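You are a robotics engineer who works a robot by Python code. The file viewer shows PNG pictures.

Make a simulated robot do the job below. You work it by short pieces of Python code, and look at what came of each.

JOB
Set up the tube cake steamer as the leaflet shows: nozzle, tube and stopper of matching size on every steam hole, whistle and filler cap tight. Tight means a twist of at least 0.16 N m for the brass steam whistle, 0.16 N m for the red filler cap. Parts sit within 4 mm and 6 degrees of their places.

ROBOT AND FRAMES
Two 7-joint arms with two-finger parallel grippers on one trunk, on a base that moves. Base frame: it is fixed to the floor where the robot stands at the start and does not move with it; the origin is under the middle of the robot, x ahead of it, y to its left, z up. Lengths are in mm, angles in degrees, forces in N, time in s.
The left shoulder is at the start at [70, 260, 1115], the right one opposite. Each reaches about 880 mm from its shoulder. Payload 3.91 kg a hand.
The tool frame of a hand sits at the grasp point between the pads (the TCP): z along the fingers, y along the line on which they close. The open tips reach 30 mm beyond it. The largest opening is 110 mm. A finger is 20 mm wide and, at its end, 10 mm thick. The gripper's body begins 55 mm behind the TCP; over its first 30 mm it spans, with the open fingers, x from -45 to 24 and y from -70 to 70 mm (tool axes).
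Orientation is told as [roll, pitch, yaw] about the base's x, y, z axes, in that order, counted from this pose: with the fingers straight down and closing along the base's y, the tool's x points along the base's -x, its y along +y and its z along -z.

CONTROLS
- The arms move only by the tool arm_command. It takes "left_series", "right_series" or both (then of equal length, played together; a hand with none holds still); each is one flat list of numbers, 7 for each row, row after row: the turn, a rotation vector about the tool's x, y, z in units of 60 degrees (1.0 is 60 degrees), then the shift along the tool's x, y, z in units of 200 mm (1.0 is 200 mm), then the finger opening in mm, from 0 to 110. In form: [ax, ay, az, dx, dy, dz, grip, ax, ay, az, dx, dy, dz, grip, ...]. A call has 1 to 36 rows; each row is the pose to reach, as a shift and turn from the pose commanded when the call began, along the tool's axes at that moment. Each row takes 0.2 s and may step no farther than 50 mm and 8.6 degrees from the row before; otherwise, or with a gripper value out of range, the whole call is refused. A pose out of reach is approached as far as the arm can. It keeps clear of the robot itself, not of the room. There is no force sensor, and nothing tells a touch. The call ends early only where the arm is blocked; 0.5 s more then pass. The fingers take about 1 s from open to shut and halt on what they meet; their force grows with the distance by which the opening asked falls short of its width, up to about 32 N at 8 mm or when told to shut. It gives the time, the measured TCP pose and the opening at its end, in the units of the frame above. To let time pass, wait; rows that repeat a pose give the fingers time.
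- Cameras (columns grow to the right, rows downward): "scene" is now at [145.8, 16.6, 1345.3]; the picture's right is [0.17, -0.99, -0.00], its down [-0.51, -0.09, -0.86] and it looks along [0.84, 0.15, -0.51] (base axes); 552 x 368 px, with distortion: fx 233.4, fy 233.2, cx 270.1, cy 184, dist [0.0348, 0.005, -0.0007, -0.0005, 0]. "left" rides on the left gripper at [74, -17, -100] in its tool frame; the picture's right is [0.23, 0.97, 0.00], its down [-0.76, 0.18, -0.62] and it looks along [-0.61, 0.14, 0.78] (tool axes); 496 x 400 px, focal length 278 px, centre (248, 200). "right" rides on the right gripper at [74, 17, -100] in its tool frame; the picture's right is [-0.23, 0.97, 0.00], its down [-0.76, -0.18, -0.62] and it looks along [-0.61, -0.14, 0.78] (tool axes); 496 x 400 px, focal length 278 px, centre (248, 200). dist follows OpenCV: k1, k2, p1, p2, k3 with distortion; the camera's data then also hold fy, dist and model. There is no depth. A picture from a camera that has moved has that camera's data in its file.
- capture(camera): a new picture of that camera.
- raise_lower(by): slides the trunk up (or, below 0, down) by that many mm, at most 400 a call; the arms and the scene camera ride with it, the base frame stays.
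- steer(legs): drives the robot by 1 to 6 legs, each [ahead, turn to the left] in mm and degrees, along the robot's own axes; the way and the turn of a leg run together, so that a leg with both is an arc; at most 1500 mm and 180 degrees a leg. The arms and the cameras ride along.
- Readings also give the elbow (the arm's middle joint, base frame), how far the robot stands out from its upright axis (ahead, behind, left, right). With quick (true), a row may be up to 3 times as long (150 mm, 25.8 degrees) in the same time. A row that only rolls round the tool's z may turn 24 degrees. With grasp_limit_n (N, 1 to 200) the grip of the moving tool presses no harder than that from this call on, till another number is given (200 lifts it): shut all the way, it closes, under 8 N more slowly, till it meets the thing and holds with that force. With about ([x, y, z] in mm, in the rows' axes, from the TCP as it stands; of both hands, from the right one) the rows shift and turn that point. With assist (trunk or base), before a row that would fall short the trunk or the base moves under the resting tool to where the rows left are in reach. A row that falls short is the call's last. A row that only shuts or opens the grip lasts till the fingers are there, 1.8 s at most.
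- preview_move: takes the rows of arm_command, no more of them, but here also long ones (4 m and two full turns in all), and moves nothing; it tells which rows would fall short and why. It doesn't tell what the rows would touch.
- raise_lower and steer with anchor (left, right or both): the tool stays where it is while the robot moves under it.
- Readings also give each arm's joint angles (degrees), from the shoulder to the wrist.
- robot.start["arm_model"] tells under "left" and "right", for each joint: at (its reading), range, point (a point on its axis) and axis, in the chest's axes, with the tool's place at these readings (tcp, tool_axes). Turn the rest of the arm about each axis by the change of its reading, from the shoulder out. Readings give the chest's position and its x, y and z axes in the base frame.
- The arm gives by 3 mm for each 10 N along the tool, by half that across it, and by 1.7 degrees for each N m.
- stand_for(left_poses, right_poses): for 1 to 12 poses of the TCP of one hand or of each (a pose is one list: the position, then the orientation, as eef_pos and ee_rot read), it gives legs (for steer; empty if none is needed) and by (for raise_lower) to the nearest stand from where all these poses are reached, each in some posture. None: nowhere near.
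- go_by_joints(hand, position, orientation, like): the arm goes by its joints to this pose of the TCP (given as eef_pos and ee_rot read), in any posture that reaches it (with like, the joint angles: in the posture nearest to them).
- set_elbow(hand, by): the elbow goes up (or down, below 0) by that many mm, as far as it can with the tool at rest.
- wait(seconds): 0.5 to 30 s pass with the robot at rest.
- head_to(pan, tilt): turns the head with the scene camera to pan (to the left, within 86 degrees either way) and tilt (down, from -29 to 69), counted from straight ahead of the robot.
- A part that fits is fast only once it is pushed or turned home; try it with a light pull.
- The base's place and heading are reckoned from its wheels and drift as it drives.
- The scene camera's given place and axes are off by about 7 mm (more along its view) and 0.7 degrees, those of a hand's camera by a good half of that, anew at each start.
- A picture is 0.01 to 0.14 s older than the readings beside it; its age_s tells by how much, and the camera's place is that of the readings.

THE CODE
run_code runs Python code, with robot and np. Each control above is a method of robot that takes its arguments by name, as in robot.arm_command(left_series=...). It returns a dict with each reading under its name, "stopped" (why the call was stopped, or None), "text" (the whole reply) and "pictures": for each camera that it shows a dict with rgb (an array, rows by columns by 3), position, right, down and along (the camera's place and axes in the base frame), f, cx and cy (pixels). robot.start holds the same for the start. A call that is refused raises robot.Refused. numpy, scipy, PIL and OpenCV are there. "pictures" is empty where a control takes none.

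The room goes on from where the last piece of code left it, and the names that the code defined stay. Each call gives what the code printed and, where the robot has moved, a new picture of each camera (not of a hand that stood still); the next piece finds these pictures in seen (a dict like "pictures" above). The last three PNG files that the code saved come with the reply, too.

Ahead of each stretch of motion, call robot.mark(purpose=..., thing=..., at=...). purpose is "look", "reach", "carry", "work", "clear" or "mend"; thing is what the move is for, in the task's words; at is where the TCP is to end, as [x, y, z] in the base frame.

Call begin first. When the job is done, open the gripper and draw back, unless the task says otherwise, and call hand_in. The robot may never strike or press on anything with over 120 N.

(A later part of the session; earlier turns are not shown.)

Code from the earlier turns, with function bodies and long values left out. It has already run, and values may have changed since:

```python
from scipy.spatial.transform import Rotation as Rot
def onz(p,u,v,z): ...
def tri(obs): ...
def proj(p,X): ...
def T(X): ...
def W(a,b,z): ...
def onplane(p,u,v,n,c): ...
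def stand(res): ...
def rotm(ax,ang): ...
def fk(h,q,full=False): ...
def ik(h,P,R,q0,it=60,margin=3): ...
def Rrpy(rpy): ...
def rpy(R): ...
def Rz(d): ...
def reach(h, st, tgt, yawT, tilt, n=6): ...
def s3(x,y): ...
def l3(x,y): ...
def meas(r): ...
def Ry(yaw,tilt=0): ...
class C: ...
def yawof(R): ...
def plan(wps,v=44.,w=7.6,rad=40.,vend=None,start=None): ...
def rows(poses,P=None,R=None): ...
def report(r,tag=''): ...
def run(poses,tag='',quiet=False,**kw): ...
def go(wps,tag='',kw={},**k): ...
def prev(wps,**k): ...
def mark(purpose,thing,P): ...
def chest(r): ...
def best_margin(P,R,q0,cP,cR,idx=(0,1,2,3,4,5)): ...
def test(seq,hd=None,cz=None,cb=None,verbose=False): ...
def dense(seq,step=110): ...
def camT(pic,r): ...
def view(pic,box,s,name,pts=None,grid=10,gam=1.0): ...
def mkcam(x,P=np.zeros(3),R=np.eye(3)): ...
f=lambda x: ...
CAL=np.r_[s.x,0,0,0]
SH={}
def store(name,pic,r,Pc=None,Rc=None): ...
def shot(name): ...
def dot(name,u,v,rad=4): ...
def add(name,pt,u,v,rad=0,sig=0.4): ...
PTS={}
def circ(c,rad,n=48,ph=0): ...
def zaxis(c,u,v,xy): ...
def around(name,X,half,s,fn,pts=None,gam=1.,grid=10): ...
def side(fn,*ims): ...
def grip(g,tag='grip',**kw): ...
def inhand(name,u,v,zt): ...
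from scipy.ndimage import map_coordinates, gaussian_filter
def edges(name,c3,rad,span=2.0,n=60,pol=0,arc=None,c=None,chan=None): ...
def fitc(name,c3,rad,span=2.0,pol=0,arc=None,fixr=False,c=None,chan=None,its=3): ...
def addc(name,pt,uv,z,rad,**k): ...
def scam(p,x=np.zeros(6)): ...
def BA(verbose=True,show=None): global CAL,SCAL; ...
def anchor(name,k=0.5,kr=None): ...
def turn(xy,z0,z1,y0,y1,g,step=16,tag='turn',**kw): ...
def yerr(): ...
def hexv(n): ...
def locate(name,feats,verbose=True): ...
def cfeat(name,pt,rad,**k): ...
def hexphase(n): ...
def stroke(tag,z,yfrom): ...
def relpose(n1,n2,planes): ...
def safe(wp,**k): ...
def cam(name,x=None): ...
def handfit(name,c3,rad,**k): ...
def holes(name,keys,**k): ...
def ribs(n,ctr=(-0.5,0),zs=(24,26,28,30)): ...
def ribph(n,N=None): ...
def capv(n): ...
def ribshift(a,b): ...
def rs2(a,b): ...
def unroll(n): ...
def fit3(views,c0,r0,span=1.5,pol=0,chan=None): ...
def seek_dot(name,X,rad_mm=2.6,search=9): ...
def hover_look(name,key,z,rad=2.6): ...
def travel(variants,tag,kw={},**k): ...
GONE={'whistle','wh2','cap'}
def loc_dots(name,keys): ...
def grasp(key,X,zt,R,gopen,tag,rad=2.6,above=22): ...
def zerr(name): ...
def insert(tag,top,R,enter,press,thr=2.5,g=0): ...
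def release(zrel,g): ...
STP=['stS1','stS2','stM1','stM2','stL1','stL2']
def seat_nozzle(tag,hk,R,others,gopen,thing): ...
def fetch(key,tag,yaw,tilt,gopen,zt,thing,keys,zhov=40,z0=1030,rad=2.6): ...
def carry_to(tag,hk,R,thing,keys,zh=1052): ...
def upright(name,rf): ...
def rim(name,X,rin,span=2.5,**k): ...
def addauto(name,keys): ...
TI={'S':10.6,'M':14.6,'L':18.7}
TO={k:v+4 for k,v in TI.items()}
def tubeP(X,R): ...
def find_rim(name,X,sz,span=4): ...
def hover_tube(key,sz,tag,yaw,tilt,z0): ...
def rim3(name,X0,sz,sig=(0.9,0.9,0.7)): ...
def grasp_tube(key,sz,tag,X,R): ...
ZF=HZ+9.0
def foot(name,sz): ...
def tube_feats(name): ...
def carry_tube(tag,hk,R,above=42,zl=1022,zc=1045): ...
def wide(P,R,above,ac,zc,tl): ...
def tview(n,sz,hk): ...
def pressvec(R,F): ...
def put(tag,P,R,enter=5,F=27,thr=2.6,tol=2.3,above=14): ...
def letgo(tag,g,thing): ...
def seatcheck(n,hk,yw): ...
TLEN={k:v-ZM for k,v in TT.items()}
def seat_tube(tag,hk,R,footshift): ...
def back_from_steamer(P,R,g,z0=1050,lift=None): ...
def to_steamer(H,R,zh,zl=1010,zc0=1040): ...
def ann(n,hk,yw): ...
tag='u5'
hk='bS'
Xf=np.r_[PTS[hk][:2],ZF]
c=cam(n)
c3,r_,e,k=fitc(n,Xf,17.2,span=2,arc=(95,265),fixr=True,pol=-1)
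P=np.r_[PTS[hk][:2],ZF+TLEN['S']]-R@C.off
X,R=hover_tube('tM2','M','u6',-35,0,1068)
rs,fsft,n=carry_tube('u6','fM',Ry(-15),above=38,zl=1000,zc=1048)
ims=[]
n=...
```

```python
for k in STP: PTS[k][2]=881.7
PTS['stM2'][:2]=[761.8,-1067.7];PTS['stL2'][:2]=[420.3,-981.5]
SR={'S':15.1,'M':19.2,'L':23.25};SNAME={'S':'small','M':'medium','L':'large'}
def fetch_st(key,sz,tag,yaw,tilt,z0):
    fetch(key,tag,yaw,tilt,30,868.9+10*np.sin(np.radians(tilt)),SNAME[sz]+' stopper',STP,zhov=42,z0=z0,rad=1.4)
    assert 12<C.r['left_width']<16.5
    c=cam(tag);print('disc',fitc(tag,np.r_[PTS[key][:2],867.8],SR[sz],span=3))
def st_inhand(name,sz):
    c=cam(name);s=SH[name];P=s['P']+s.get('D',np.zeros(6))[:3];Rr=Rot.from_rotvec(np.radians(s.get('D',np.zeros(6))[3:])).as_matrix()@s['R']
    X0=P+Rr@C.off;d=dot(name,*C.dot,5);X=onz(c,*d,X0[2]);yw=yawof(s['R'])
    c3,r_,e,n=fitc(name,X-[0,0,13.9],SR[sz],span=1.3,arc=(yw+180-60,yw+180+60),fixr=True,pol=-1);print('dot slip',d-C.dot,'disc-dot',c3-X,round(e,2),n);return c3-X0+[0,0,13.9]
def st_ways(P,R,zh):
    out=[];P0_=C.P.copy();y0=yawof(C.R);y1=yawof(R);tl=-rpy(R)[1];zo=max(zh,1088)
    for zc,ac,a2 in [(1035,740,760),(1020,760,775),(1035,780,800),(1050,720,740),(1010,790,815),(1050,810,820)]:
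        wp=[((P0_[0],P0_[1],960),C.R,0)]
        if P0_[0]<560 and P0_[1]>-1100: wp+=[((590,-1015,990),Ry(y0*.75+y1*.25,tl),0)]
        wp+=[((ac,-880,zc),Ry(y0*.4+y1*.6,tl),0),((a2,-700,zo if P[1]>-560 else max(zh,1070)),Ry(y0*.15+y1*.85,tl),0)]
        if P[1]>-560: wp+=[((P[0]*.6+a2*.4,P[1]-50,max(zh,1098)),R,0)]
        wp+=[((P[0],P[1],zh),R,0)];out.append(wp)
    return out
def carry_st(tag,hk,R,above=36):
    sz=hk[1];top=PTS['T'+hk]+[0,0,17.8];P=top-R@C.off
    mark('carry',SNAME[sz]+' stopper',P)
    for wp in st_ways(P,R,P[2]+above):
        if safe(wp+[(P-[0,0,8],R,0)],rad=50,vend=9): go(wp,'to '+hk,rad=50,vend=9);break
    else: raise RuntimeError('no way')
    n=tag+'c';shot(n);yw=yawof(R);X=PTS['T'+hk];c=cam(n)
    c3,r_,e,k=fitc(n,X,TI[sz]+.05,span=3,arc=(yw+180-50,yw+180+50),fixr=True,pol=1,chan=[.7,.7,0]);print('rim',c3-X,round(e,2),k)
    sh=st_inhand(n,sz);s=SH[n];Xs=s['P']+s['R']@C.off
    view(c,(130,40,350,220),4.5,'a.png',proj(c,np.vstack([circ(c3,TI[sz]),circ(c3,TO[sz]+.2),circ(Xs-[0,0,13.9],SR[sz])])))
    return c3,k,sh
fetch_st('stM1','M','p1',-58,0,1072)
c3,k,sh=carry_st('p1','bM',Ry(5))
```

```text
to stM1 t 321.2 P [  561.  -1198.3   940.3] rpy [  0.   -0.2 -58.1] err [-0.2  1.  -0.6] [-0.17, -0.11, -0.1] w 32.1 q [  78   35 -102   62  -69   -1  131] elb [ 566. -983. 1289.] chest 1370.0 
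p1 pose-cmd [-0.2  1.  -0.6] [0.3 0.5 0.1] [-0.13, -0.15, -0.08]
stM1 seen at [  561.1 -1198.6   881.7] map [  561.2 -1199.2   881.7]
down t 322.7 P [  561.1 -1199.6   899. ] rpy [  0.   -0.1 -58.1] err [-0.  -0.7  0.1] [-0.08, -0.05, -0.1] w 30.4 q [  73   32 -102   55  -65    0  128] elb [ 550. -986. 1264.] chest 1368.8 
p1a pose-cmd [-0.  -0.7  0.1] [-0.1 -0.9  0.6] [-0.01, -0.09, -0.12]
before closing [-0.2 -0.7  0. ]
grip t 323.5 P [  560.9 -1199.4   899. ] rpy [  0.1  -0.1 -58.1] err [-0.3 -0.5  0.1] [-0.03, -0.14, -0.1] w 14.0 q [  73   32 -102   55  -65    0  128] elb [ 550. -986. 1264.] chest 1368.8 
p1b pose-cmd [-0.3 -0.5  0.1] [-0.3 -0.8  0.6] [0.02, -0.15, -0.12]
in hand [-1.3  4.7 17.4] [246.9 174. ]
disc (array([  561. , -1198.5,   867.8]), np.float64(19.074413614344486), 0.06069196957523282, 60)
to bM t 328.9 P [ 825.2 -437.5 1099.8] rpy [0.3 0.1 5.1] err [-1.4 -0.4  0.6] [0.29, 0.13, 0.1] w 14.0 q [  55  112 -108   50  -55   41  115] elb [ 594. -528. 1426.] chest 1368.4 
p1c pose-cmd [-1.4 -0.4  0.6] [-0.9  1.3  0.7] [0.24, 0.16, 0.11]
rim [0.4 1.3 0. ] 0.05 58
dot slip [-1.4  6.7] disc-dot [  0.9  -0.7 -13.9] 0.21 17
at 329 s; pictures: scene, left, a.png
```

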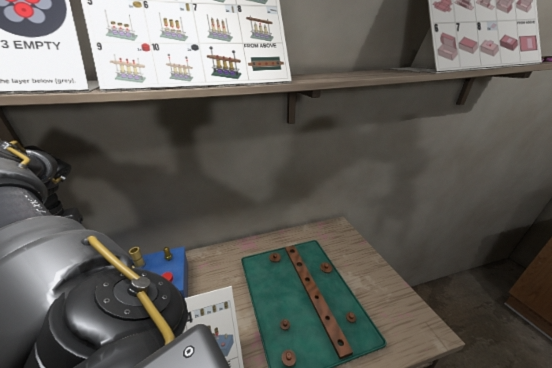

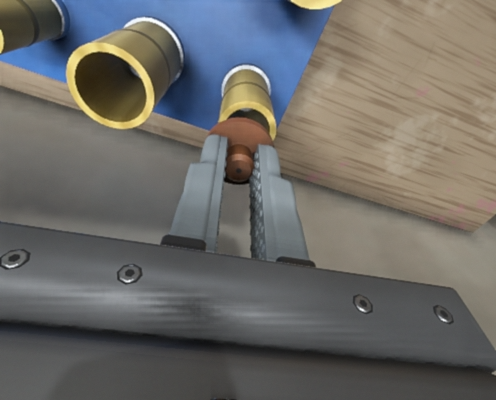

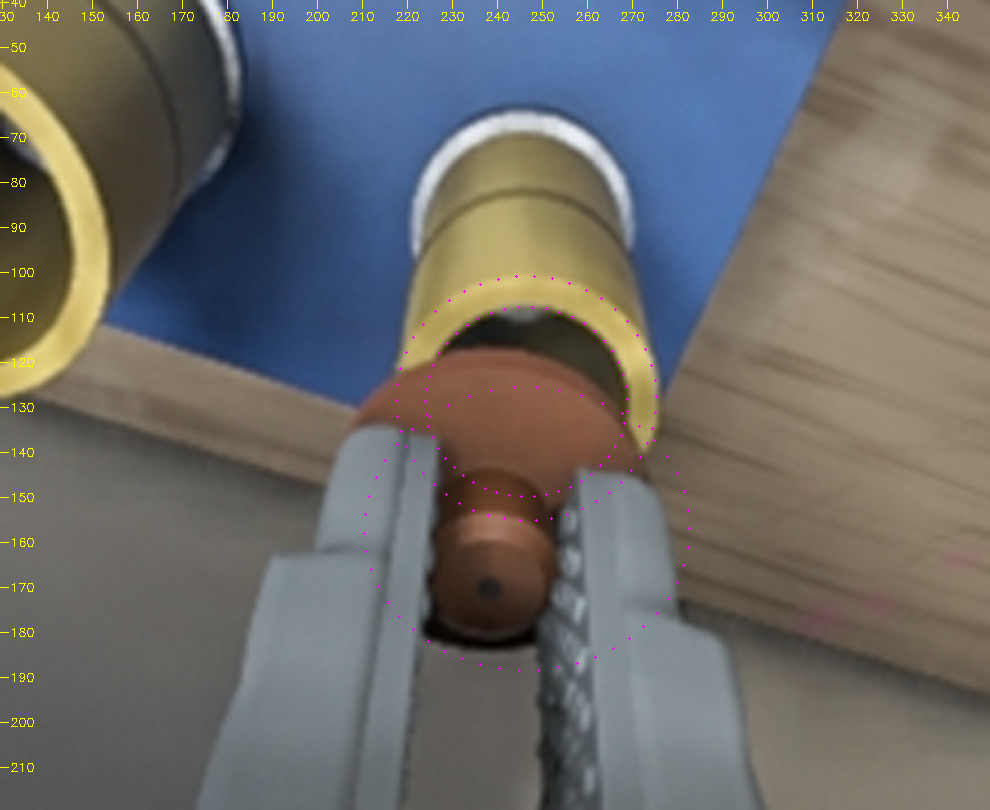

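```python
def st_dot(name,zt):
    c=mkcam(CAL);g=SH[name]['rgb'].astype(float);s=g[...,0]-g[...,2];h=gaussian_filter(s,1.3)-gaussian_filter(s,3.5)
    best=None
    for x in np.arange(-4.5,4.6,0.25):
        for y in (-0.5,0,0.5):
            u,v=proj(c,[x,y,zt]);val=map_coordinates(h,[[v],[u]],order=1)[0]
            if best is None or val<best[0]:best=(val,u,v)
    u,v=best[1:];yy,xx=np.mgrid[int(v)-4:int(v)+6,int(u)-4:int(u)+6];w=s[yy,xx];d=np.hypot(xx-u,yy-v)
    k=np.clip(np.median(w[(d>3.5)&(d<5)])*0.75-w+0.25*w[d<3].min(),0,None)*(d<4)
    return np.array([(k*xx).sum(),(k*yy).sum()])/k.sum()
def fix_off(tag):
    s=SH[tag+'b'];Pz=(s['P'][2]+SH[tag+'a']['P'][2]+s['Pc'][2])/3;Pp=np.r_[s['P'][:2],Pz];R=s['Rc']
    zt=(R.T@(np.r_[Pp[:2]+(R@[0,0,30.])[:2],881.7]-Pp))[2]
    d=st_dot(tag+'b',zt);Y=onz(mkcam(CAL,Pp,R),*d,881.7);C.off=R.T@(Y-Pp);C.dot=d;print('in hand',C.off,d)
def st_inhand(name,sz):
    c=cam(name);s=SH[name];D=s.get('D',np.zeros(6));P=s['P']+D[:3];Rr=Rot.from_rotvec(np.radians(D[3:])).as_matrix()@s['R']
    X0=P+Rr@C.off;d=st_dot(name,C.off[2]);X=onz(c,*d,X0[2]);yw=yawof(s['R'])
    c3,r_,e,n=fitc(name,X-[0,0,17.6],SR[sz],span=1.6,arc=(yw+180-45,yw+180+45),fixr=True);print('dot slip',d-C.dot,'disc-dot',c3-X,round(e,2),n);return X-X0
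fix_off('p1');st_inhand('p1c','M')
def seat_st(tag,hk,R,c3):
    n=tag+'c';X=PTS['T'+hk];c=cam(n)
    locate(n,[(X,proj(c,c3))]*2);anchor(n,0.5,0.4)
    P=X+[0,0,17.8]-R@C.off
    put(tag,P,R,enter=4.5,tol=2.6,above=12)
    st_inhand(tag+'e',hk[1])
    im=view(cam(tag+'e'),(180,85,300,200),5,None,gam=.8)
    letgo(tag,30,SNAME[hk[1]]+' stopper')
    side('b.png',im,view(cam(tag+'h'),(180,85,300,200),5,None,gam=.8));PTS['K'+hk]=X+[0,0,17.8];GONE.add('T'+hk)
```

```text
in hand [-0.4  0.  17.4] [237.9 170.8]
dot slip [ 0.2 -0.2] disc-dot [ -0.8  -0.4 -17.6] 0.06 47
at 329 s; pictures: none, as the robot has not moved
```

```python
st_inhand('p1b','M')
a=view(cam('p1b'),(195,105,285,195),6,None,gam=.7);b=view(cam('p1c'),(195,105,285,195),6,None,gam=.7);side('a.png',a,b)
seat_st('p1','bM',Ry(5),c3)
```

```text
dot slip [0. 0.] disc-dot [  0.9  -0.8 -17.6] 0.04 57
p1c TCP [ 825.3 -437.9 1099.6] [-0.24, -1.19, -0.28, -0.03, 0.01, -0.0] res [-0. -0. -0. -0.]
enter t 330.5 P [ 825.8 -430.4 1069.1] rpy [0.2 0.1 5.1] err [-1.3  1.9  1.4] [0.19, 0.12, 0.1] w 14.0 q [  62  110 -118   47  -51   42  116] elb [ 598. -531. 1405.] chest 1368.4 
p1d pose-cmd [-1.3  1.9  1.4] [0.8 1.  0.7] [0.17, 0.17, 0.1]
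press t 331.3 P [ 824.7 -429.3 1064.7] rpy [ 0.1 -0.4  5.4] err [-2.4  3.1  9.6] [0.14, -0.39, 0.4] w 14.3 q [  64  110 -120   46  -50   42  116] elb [ 599. -529. 1401.] chest 1367.5 
p1e pose-cmd [-2.4  3.1  9.6] [-1.7  2.3  8.9] [0.08, -0.33, 0.36]
seat 1063.2336414049573 off by 1.1
dot slip [0.2 0.3] disc-dot [ -0.5  -0.3 -17.6] 0.04 59
release t 332.2 P [ 827.1 -432.1 1063.9] rpy [0.2 0.2 5.4] err [-0.   0.3  0.2] [0.18, 0.22, 0.4] w 30.1 q [  63  110 -119   46  -51   42  116] elb [ 603. -530. 1403.] chest 1368.2 
p1h pose-cmd [-0.   0.3  0.2] [-0.7  1.   1.3] [0.15, 0.23, 0.39]
at 332 s; pictures: scene, left, a.png, b.png
```

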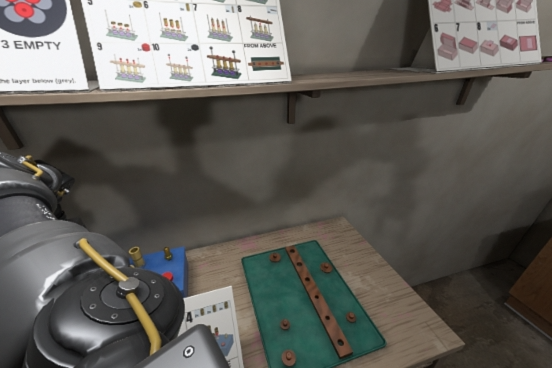

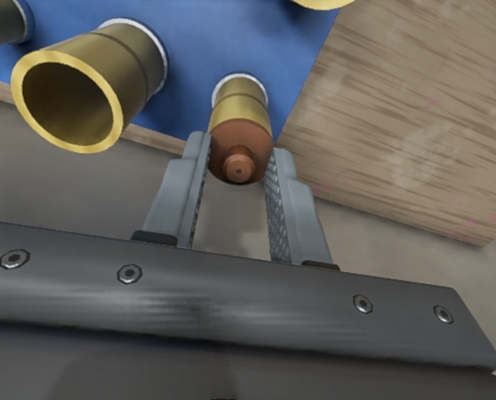

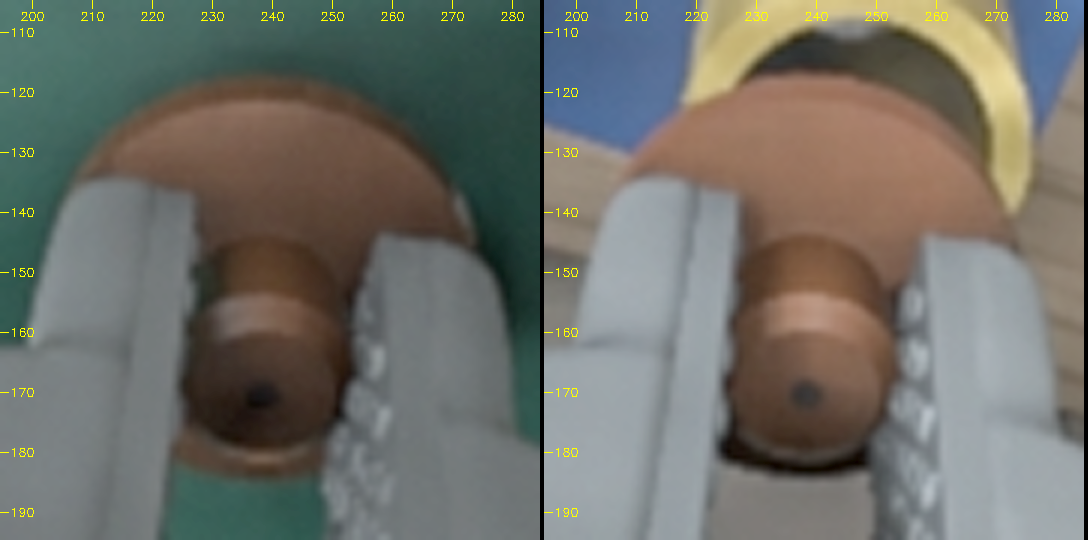

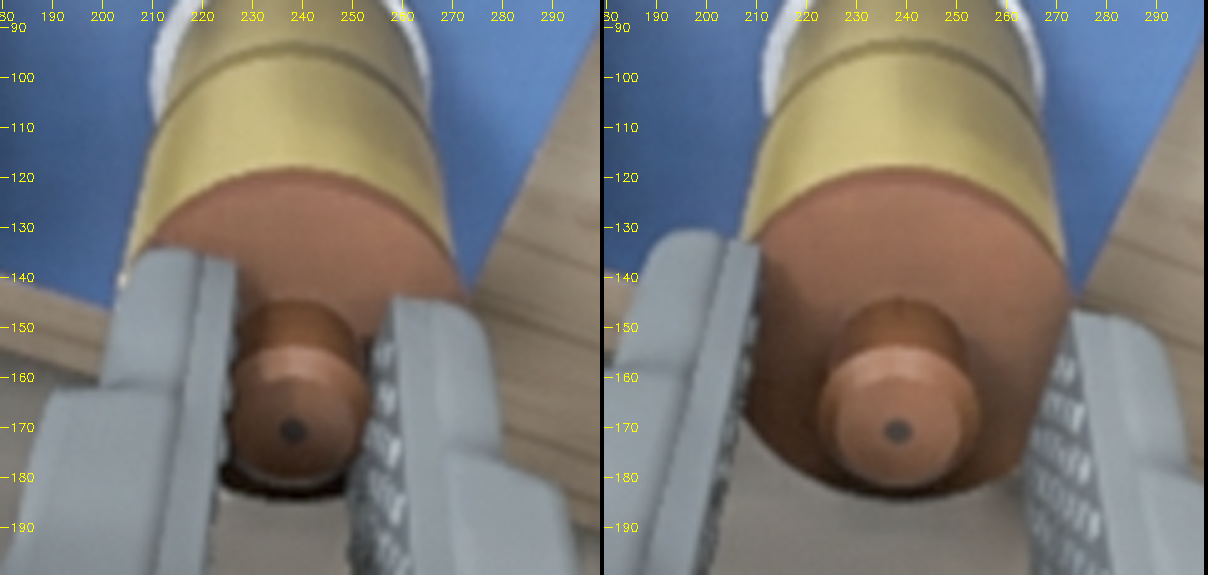

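```python
def grasp(key,X,zt,R,gopen,tag,rad=1.4,above=22):
    P=np.array([X[0],X[1],zt])-R@np.array([0,0,30.])
    go([(P+[0,0,above],R,gopen),(P,R,gopen)],'down',vend=5,rad=10);shot(tag+'a')
    d=seek_dot(tag+'a',X,rad,search=5)
    if d is None: raise RuntimeError('not between the fingers')
    Y=onz(cam(tag+'a'),*d,X[2]);print('before closing',Y-X)
    if np.linalg.norm(Y-X)>2.5: raise RuntimeError('not centred')
    grip(0);shot(tag+'b');fix_off(tag);GONE.add(key)
def st_inhand(name,sz):
    c=cam(name);s=SH[name];D=s.get('D',np.zeros(6));P=s['P']+D[:3];Rr=Rot.from_rotvec(np.radians(D[3:])).as_matrix()@s['R']
    X0=P+Rr@C.off;d=st_dot(name,C.off[2]);X=onz(c,*d,X0[2]);yw=yawof(s['R'])
    c3,r_,e,n=fitc(name,X-[0,0,18],SR[sz],span=1.3,arc=(yw+180-45,yw+180+45),fixr=True);print('dot slip',d-C.dot,'disc-dot',c3-X,round(e,2),n);return d-C.dot
fetch_st('stL1','L','p2',-54,14,1098)
c3,k,sh=carry_st('p2','bL',Ry(0,14),above=30)
```

```text
to stL1 t 337.7 P [  644.1 -1228.5   942.7] rpy [  0.  -13.8 -53.9] err [1.2 1.2 0.3] [0.16, 0.12, 0.1] w 32.5 q [ 72  38 -89  53 -61 -12 119] elb [ 580. -954. 1271.] chest 1368.3 
p2 pose-cmd [1.2 1.2 0.3] [1.3 1.3 0.7] [0.2, 0.14, 0.1]
stL1 seen at [  647.7 -1235.9   881.7] map [  647.2 -1235.6   881.7]
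down t 339.2 P [  643.3 -1229.5   899.8] rpy [  0.  -13.8 -53.9] err [ 0.1  0.3 -0.6] [0.16, 0.12, 0.1] w 30.3 q [ 68  35 -90  45 -56 -10 116] elb [ 561. -968. 1246.] chest 1368.3 
p2a pose-cmd [ 0.1  0.3 -0.6] [1.5 0.1 1.2] [0.22, 0.09, 0.11]
before closing [1.  0.3 0. ]
grip t 340.0 P [  643.3 -1229.5   899.6] rpy [  0.  -13.8 -53.9] err [ 0.1  0.3 -0.8] [0.16, 0.12, 0.1] w 14.1 q [ 68  35 -90  45 -56 -10 116] elb [ 560. -966. 1244.] chest 1368.3 
p2b pose-cmd [ 0.1  0.3 -0.8] [1.6 0.1 1. ] [0.22, 0.09, 0.11]
in hand [-2.4 -0.2 20. ] [236.8 171.2]
disc (array([  647.6, -1235.8,   867.8]), np.float64(23.18595371901483), 0.04998853559568062, 58)
to bL t 345.0 P [ 814.8 -510.3 1104. ] rpy [ -0.4 -13.9   0.1] err [-2.   1.7 -0.6] [-0.39, 0.1, 0.0] w 14.1 q [ 68 126 -97  82 -55   8 123] elb [ 530. -460. 1442.] chest 1372.2 
p2c pose-cmd [-2.   1.7 -0.6] [-0.3  0.4 -1.5] [-0.33, 0.09, 0.03]
rim [0.2 0.5 0. ] 0.03 60
dot slip [0.6 0.9] disc-dot [ -0.8  -0.4 -18. ] 0.04 59
at 345 s; pictures: scene, left, a.png
```

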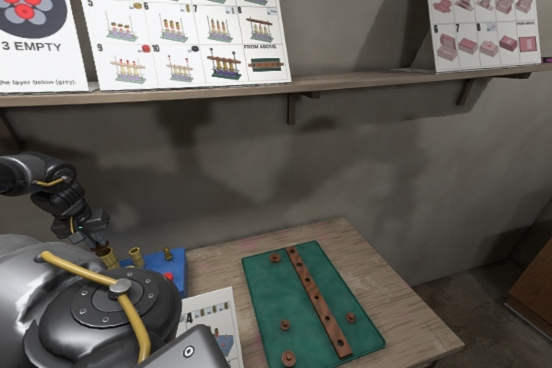

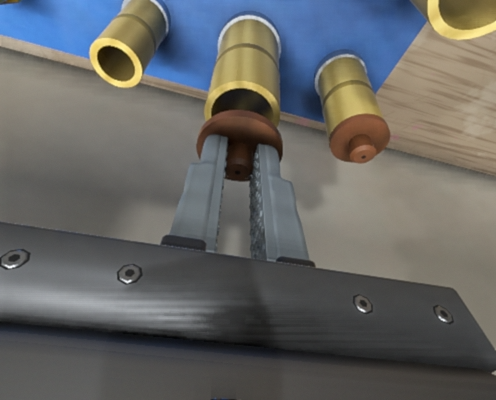

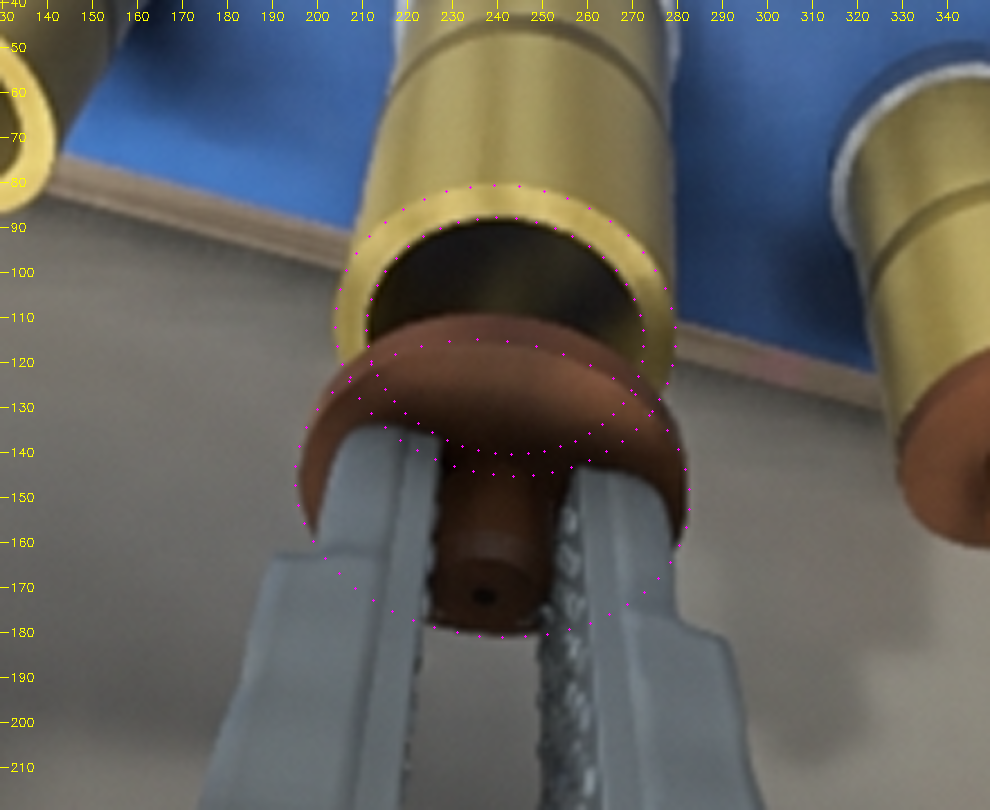

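```python
SD=18.8;PTS['KbM'][2]+=1
def seat_st(tag,hk,R,c3,k):
    if k<35 or np.linalg.norm(c3-PTS['T'+hk])>3.5: raise RuntimeError('rim unsure')
    n=tag+'c';X=PTS['T'+hk];c=cam(n)
    locate(n,[(X,proj(c,c3))]*2);anchor(n,0.5,0.4)
    P=X+[0,0,SD]-R@C.off
    put(tag,P,R,enter=4.5,F=24,tol=2.2,above=12)
    st_inhand(tag+'e',hk[1])
    im=view(cam(tag+'e'),(180,85,300,200),5,None,gam=.8)
    letgo(tag,30,SNAME[hk[1]]+' stopper')
    side('b.png',im,view(cam(tag+'h'),(180,85,300,200),5,None,gam=.8));PTS['K'+hk]=X+[0,0,SD];GONE.add('T'+hk)
seat_st('p2','bL',Ry(0,14),c3,k)
```

```text
p2c TCP [ 815.6 -511.5 1103.5] [-0.08, -0.51, -0.1, -0.01, 0.0, -0.0] res [-0. -0. -0. -0.]
enter t 346.3 P [ 814.  -510.2 1078.8] rpy [ -0.2 -14.    0.2] err [-2.8  1.8 -1.3] [-0.19, -0.0, 0.15] w 14.1 q [  71  124 -102   81  -52    7  122] elb [ 536. -462. 1427.] chest 1372.2 
p2d pose-cmd [-2.8  1.8 -1.3] [-0.1  2.1 -1.5] [-0.21, 0.05, 0.16]
press t 347.2 P [ 816.9 -512.9 1075.2] rpy [ -0.2 -14.6   0.3] err [-0.7 -0.9  6.6] [-0.19, -0.6, 0.25] w 14.1 q [  72  124 -103   81  -51    7  123] elb [ 538. -461. 1424.] chest 1372.1 
p2e pose-cmd [-0.7 -0.9  6.6] [-1.  -0.2  7.6] [-0.19, -0.54, 0.23]
seat 1075.5924071025408 off by 0.1
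dot slip [0.5 0.8] disc-dot [ -0.5  -0.1 -18. ] 0.07 60
release t 348.0 P [ 817.5 -512.7 1075.2] rpy [ -0.2 -14.2   0.3] err [ 0.7 -0.6 -0.9] [-0.19, -0.2, 0.25] w 30.0 q [  72  124 -102   81  -52    7  123] elb [ 540. -464. 1423.] chest 1371.1 
p2h pose-cmd [ 0.7 -0.6 -0.9] [ 1.4  1.  -0.2] [-0.12, -0.23, 0.25]
at 348 s; pictures: scene, left, b.png
```

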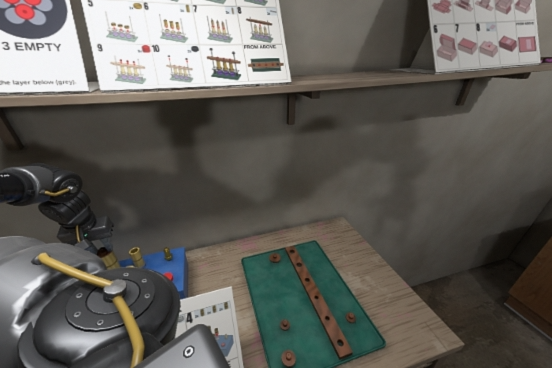

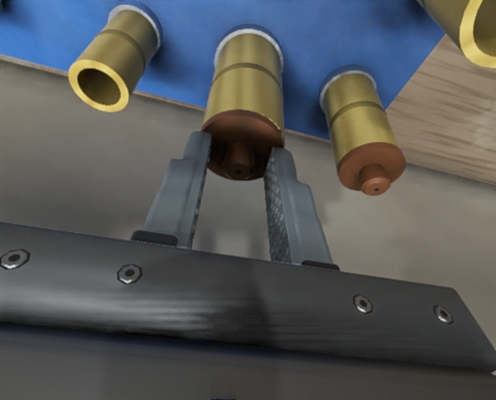

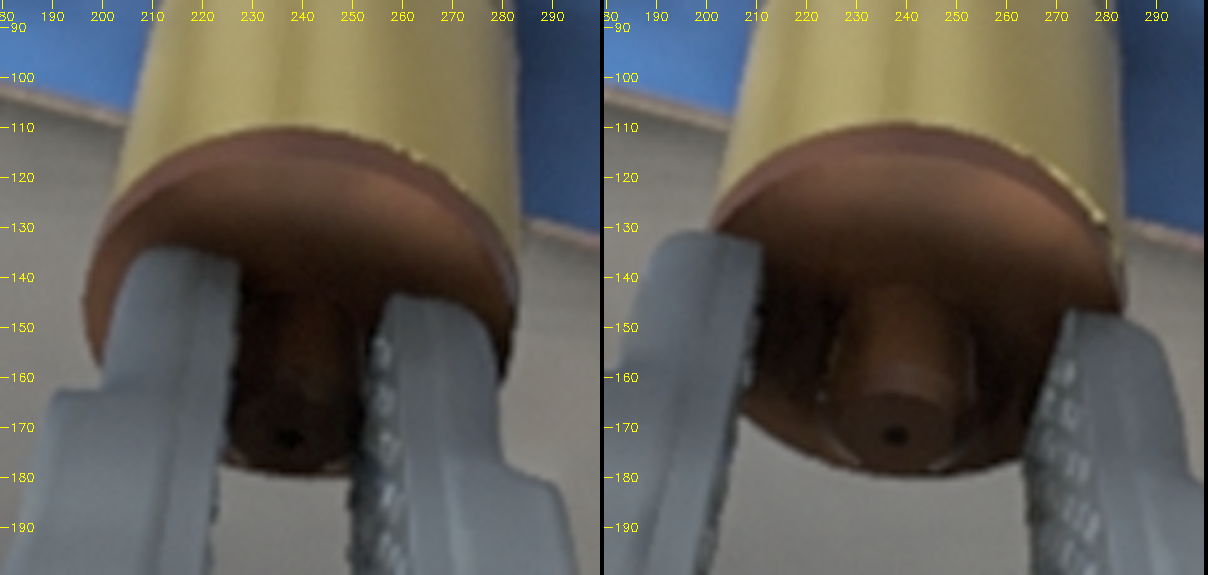

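```python
def seat_st(tag,hk,R,c3,k):
    if k<35 or np.linalg.norm(c3-PTS['T'+hk])>3.5: raise RuntimeError('rim unsure')
    n=tag+'c';X=PTS['T'+hk];c=cam(n)
    locate(n,[(X,proj(c,c3))]*2);anchor(n,0.5,0.4)
    P=X+[0,0,SD]-R@C.off
    put(tag,P,R,enter=4.5,F=27,tol=2.2,above=12)
    st_inhand(tag+'e',hk[1])
    im=view(cam(tag+'e'),(180,85,300,200),5,None,gam=.8)
    letgo(tag,30,SNAME[hk[1]]+' stopper')
    side('b.png',im,view(cam(tag+'h'),(180,85,300,200),5,None,gam=.8));PTS['K'+hk]=X+[0,0,SD];GONE.add('T'+hk)
fetch_st('stM2','L','p3',-36,8,1106)
c3,k,sh=carry_st('p3','fL',Ry(5,8),above=30)
assert np.abs(sh).max()<2
seat_st('p3','fL',Ry(5,8),c3,k)
```

```text
to stM2 t 352.5 P [  757.8 -1067.    940.2] rpy [  0.2  -8.  -36.3] err [-0.6 -1.8 -1.8] [0.16, -0.12, -0.27] w 30.8 q [ 62  57 -75  56 -68 -12 120] elb [ 635. -841. 1271.] chest 1372.8 
p3 pose-cmd [-0.6 -1.8 -1.8] [ 0.2 -0.3 -1.9] [0.2, -0.04, -0.23]
stM2 seen at [  760.4 -1068.6   881.7] map [  761.8 -1067.7   881.7]
down t 353.8 P [  756.6 -1066.7   900.2] rpy [ -0.3  -8.1 -36.2] err [-1.1 -0.9  0.2] [-0.3, 0.09, -0.24] w 30.3 q [ 58  54 -75  50 -62 -10 117] elb [ 626. -847. 1249.] chest 1372.8 
p3a pose-cmd [-1.1 -0.9  0.2] [-0.5 -0.8 -1.4] [-0.26, 0.16, -0.2]
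before closing [ 0.5 -0.5  0. ]
grip t 354.6 P [  756.6 -1066.3   900.3] rpy [ -0.3  -8.2 -35.6] err [-1.1 -0.6  0.3] [-0.36, 0.01, 0.36] w 14.0 q [ 58  54 -75  50 -62 -10 117] elb [ 624. -849. 1248.] chest 1372.8 
p3b pose-cmd [-1.1 -0.6  0.3] [ 0.2 -0.  -0.9] [-0.31, 0.09, 0.4]
in hand [-3.  -0.1 18.6] [236.8 173.8]
disc (array([  760.2, -1068.5,   867.8]), np.float64(22.987276508897818), 0.041916117749520865, 60)
to fL t 359.1 P [ 727.1 -426.9 1102.7] rpy [-0.  -8.4  5.2] err [-0.4  2.4 -1.1] [0.04, -0.4, 0.2] w 14.0 q [  65  137 -106   88  -50   14  123] elb [ 471. -425. 1473.] chest 1372.1 
p3c pose-cmd [-0.4  2.4 -1.1] [-0.3  2.6  0.1] [0.01, -0.28, 0.22]
rim [1.4 1.4 0. ] 0.04 60
dot slip [0.4 0.1] disc-dot [ -0.4  -0.3 -18. ] 0.05 55
p3c TCP [ 726.3 -428.  1102.6] [-0.88, -1.21, -0.7, -0.03, 0.02, -0.0] res [-0. -0. -0. -0.]
enter t 360.6 P [ 728.1 -428.2 1077.8] rpy [-0.  -8.2  5.2] err [ 0.6  1.1 -1.5] [0.02, -0.2, 0.2] w 14.0 q [  68  135 -109   87  -48   13  123] elb [ 479. -423. 1456.] chest 1372.1 
p3d pose-cmd [ 0.6  1.1 -1.5] [0.6 0.4 0.1] [0.03, -0.18, 0.24]
press t 361.6 P [ 726.5 -429.9 1074.5] rpy [ 0.1 -8.2  5. ] err [-1.5 -0.7  7.8] [0.12, -0.19, 0.01] w 14.0 q [  68  135 -110   86  -48   13  122] elb [ 482. -424. 1453.] chest 1372.8 
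p3e pose-cmd [-1.5 -0.7  7.8] [0.4 1.  8.6] [0.11, -0.18, -0.03]
seat 1074.7609982977672 off by 0.2
dot slip [0.5 0.3] disc-dot [ -0.2  -0.4 -18. ] 0.06 60
release t 362.9 P [ 727.3 -429.2 1075.7] rpy [ 0.2 -8.1  4.9] err [-0.2  0.1  0.4] [0.21, -0.08, -0.07] w 30.5 q [  68  135 -109   88  -48   12  123] elb [ 478. -425. 1457.] chest 1371.8 
p3h pose-cmd [-0.2  0.1  0.4] [ 0.3 -0.1  0.8] [0.17, -0.09, -0.08]
at 363 s; pictures: scene, left, a.png, b.png
```

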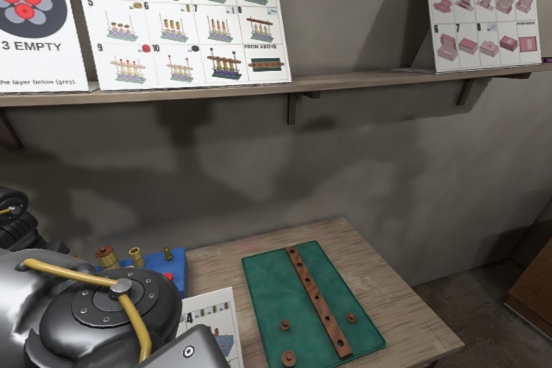

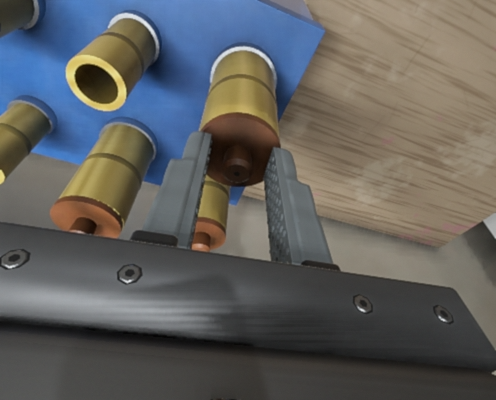

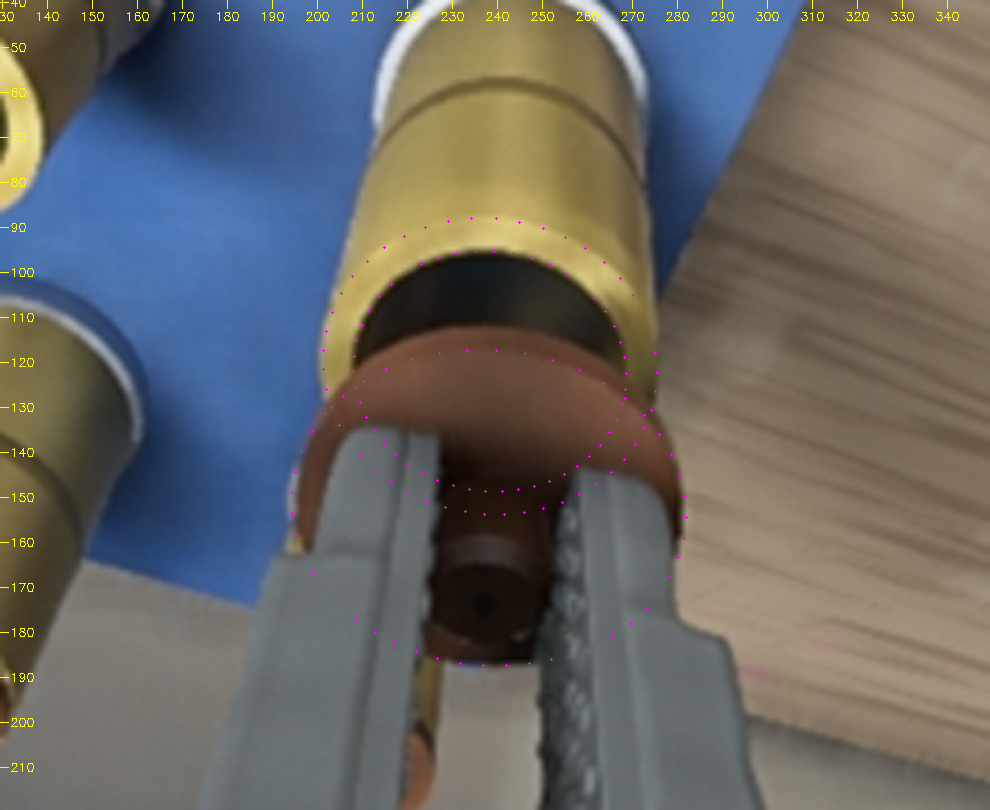

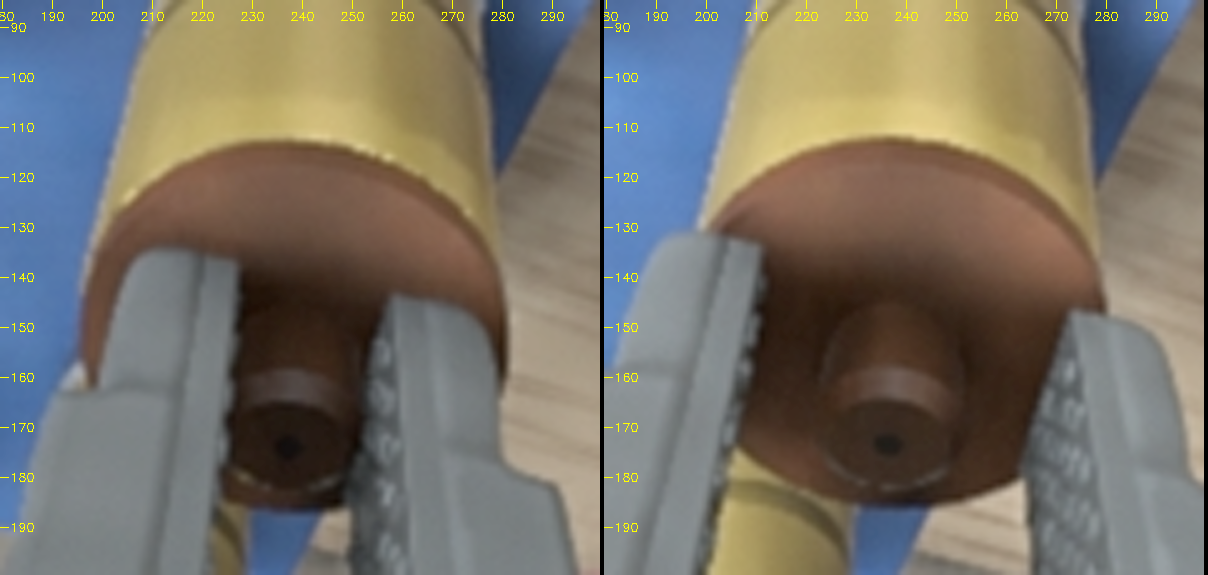

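```python
fetch_st('stS1','S','p4',-72,0,1104)
c3,k,sh=carry_st('p4','fS',Ry(-10),above=32)
assert np.abs(sh).max()<2
seat_st('p4','fS',Ry(-10),c3,k)
```

```text
to stS1 t 368.9 P [  455.9 -1205.8   940.2] rpy [ -0.1  -0.1 -72. ] err [ 0.1  1.4 -0.7] [-0.13, 0.06, -0.0] w 32.2 q [  80   29 -108   76  -67   -3  137] elb [  541. -1013.  1300.] chest 1368.8 
p4 pose-cmd [ 0.1  1.4 -0.7] [-0.8  1.9 -0.1] [-0.08, 0.03, 0.01]
stS1 seen at [  456.7 -1206.8   881.7] map [  455.9 -1207.2   881.7]
down t 370.3 P [  455.7 -1208.5   898.4] rpy [  0.1   0.  -72.1] err [-0.6 -1.5 -0.5] [0.03, -0.1, -0.1] w 30.2 q [  76   27 -108   70  -63   -4  134] elb [  529. -1013.  1274.] chest 1368.8 
p4a pose-cmd [-0.6 -1.5 -0.5] [-0.2  0.2  0.8] [0.1, -0.04, -0.11]
before closing [-0.1 -0.3  0. ]
grip t 370.9 P [  455.8 -1208.3   898.3] rpy [  0.1   0.  -72.1] err [-0.5 -1.3 -0.6] [0.03, -0.1, -0.1] w 14.2 q [  76   27 -108   70  -63   -4  134] elb [  526. -1013.  1274.] chest 1368.8 
p4b pose-cmd [-0.5 -1.3 -0.6] [-0.1  0.3  0.7] [0.1, -0.04, -0.11]
in hand [-0.2 -0.  17.3] [237.9 170.6]
disc (array([  456.7, -1206.7,   867.8]), np.float64(15.093541480233275), 0.053753311438322626, 58)
to fS t 376.0 P [ 730.5 -509.1 1084.5] rpy [ -0.2   0.1 -10. ] err [ 0.7 -0.7 -0.1] [-0.18, 0.13, 0.0] w 14.2 q [  67  128 -100   90  -61   14  115] elb [ 520. -453. 1452.] chest 1370.2 
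p4c pose-cmd [ 0.7 -0.7 -0.1] [ 1.2 -0.6 -0.8] [-0.15, 0.17, -0.02]
rim [ 1.  -0.7  0. ] 0.03 60
dot slip [-2.1  5.1] disc-dot [ -1.2   1.  -18. ] 0.05 48
Traceback (most recent call last):
  File "code115", line 4, in <module>
    assert np.abs(sh).max()<2
           ^^^^^^^^^^^^^^^^^^
AssertionError
at 376 s; pictures: scene, left, a.png
```

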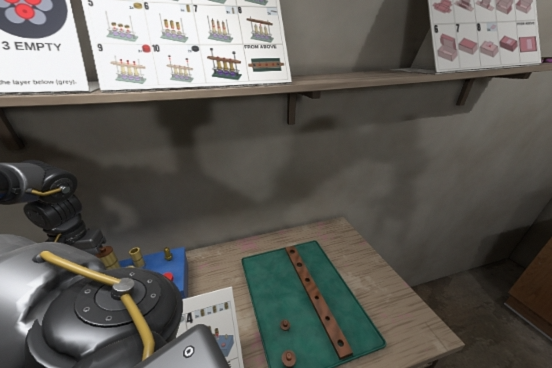

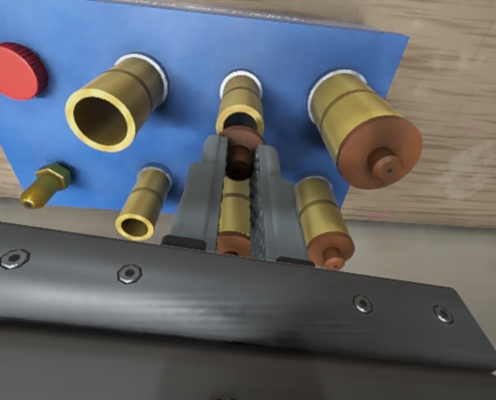

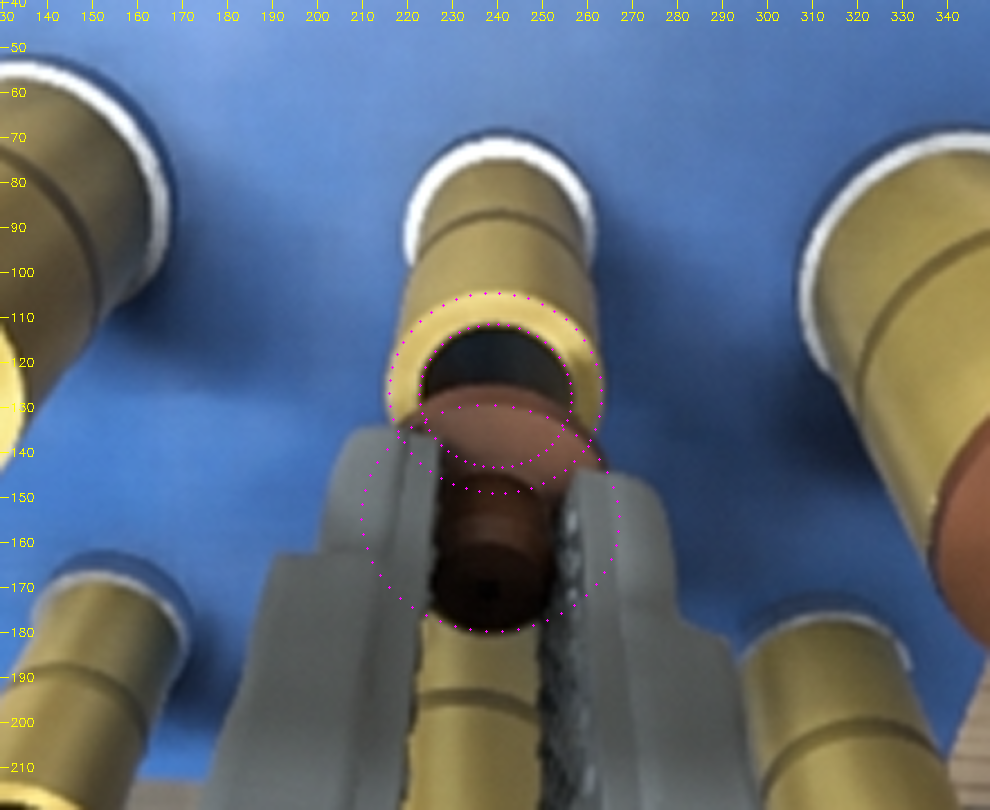

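```python
def st_inhand(name,sz):
    s=SH[name];D=s.get('D',np.zeros(6));P=s['P']+D[:3];Rr=Rot.from_rotvec(np.radians(D[3:])).as_matrix()@s['R']
    X0=P+Rr@C.off-[0,0,18.8];yw=yawof(s['R'])
    c3,r_,e,n=fitc(name,X0,SR[sz],span=1.3,arc=(yw+180-42,yw+180+42),fixr=True);print('disc shift',c3-X0,round(e,2),n);return (c3-X0) if n>30 else np.array([9,9,9.])
print(st_inhand('p4c','S'))
seat_st('p4','fS',Ry(-10),c3,k)
import shutil;shutil.copy('b.png','c.png')
fetch_st('stS2','S','p5',-85,0,1085)
c3,k,sh=carry_st('p5','bS',Ry(-10),above=32)
```

```text
disc shift [-0.2 -0.1  0. ] 0.03 52
[-0.2 -0.1  0. ]
p4c TCP [ 730.  -508.3 1083.8] [-0.82, 0.7, -0.37, 0.02, 0.02, -0.0] res [ 0. -0.  0. -0.]
enter t 377.5 P [ 730.2 -509.  1058.8] rpy [ -0.2   0.  -10. ] err [ 0.3 -0.6  0.7] [-0.2, 0.03, -0.0] w 14.2 q [  69  127 -105   89  -59   13  116] elb [ 527. -456. 1433.] chest 1370.2 
p4d pose-cmd [ 0.3 -0.6  0.7] [ 1.1 -1.6  0.3] [-0.15, 0.05, 0.04]
press t 378.3 P [ 728.3 -508.5 1054.9] rpy [ 0.1 -0.5 -9.9] err [-1.6 -0.1  9.4] [0.01, -0.51, 0.1] w 14.2 q [  70  126 -106   88  -58   12  115] elb [ 527. -453. 1430.] chest 1370.7 
p4e pose-cmd [-1.6 -0.1  9.4] [-0.2  0.3  9.9] [0.05, -0.43, 0.08]
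seat 1053.62093881817 off by 1.5
disc shift [0.2 0.1 0. ] 0.04 54
release t 379.6 P [ 730.9 -508.  1055. ] rpy [ 0.1  0.  -9.9] err [1.  0.4 0.9] [0.1, -0.02, 0.1] w 30.0 q [  70  126 -105   89  -58   12  116] elb [ 524. -454. 1433.] chest 1370.9 
p4h pose-cmd [1.  0.4 0.9] [ 1.9 -0.4  1.5] [0.06, 0.02, 0.1]
to stS2 t 384.3 P [  504.2 -1005.9   941.7] rpy [  0.    0.3 -84.9] err [ 0.4 -0.5  0.8] [0.3, 0.03, 0.1] w 31.0 q [  73   58 -103  113  -68  -19  128] elb [ 645. -841. 1300.] chest 1371.2 
p5 pose-cmd [ 0.4 -0.5  0.8] [ 1.6 -0.7  0.5] [0.34, 0.11, 0.1]
stS2 seen at [  503.9 -1005.4   881.7] map [  503.8 -1005.4   881.7]
down t 385.6 P [  502.3 -1005.9   898.3] rpy [  0.3  -0.3 -84.9] err [-1.5 -0.5 -0.6] [-0.27, -0.33, 0.1] w 30.1 q [  67   57 -103  108  -62  -22  124] elb [ 635. -841. 1274.] chest 1370.5 
p5a pose-cmd [-1.5 -0.5 -0.6] [0.5 0.3 0.5] [-0.23, -0.28, 0.15]
before closing [-1.1 -0.1  0. ]
grip t 386.4 P [  502.4 -1005.7   898.4] rpy [  0.3  -0.3 -84.9] err [-1.5 -0.3 -0.5] [-0.27, -0.33, 0.1] w 14.2 q [  67   57 -103  108  -62  -22  124] elb [ 635. -841. 1274.] chest 1370.5 
p5b pose-cmd [-1.5 -0.3 -0.5] [0.5 0.4 0.6] [-0.23, -0.28, 0.15]
in hand [-0.5 -0.1 17.2] [237.6 171.1]
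disc (array([  504. , -1005.4,   867.8]), np.float64(15.084522188433219), 0.0710362323726228, 58)
to bS t 390.9 P [ 819.1 -592.5 1084.8] rpy [ -0.   -0.1 -10.1] err [-1.7 -0.5  0.2] [-0.02, -0.1, -0.1] w 14.2 q [ 58 111 -88  72 -65  19 117] elb [ 600. -537. 1429.] chest 1370.7 
p5c pose-cmd [-1.7 -0.5  0.2] [ 0.5 -0.8  1.2] [-0.02, -0.03, -0.05]
rim [-0.3  0.8  0. ] 0.04 60
disc shift [-0.2  0.1  0. ] 0.05 54
at 391 s; pictures: scene, left, b.png, c.png, a.png
```

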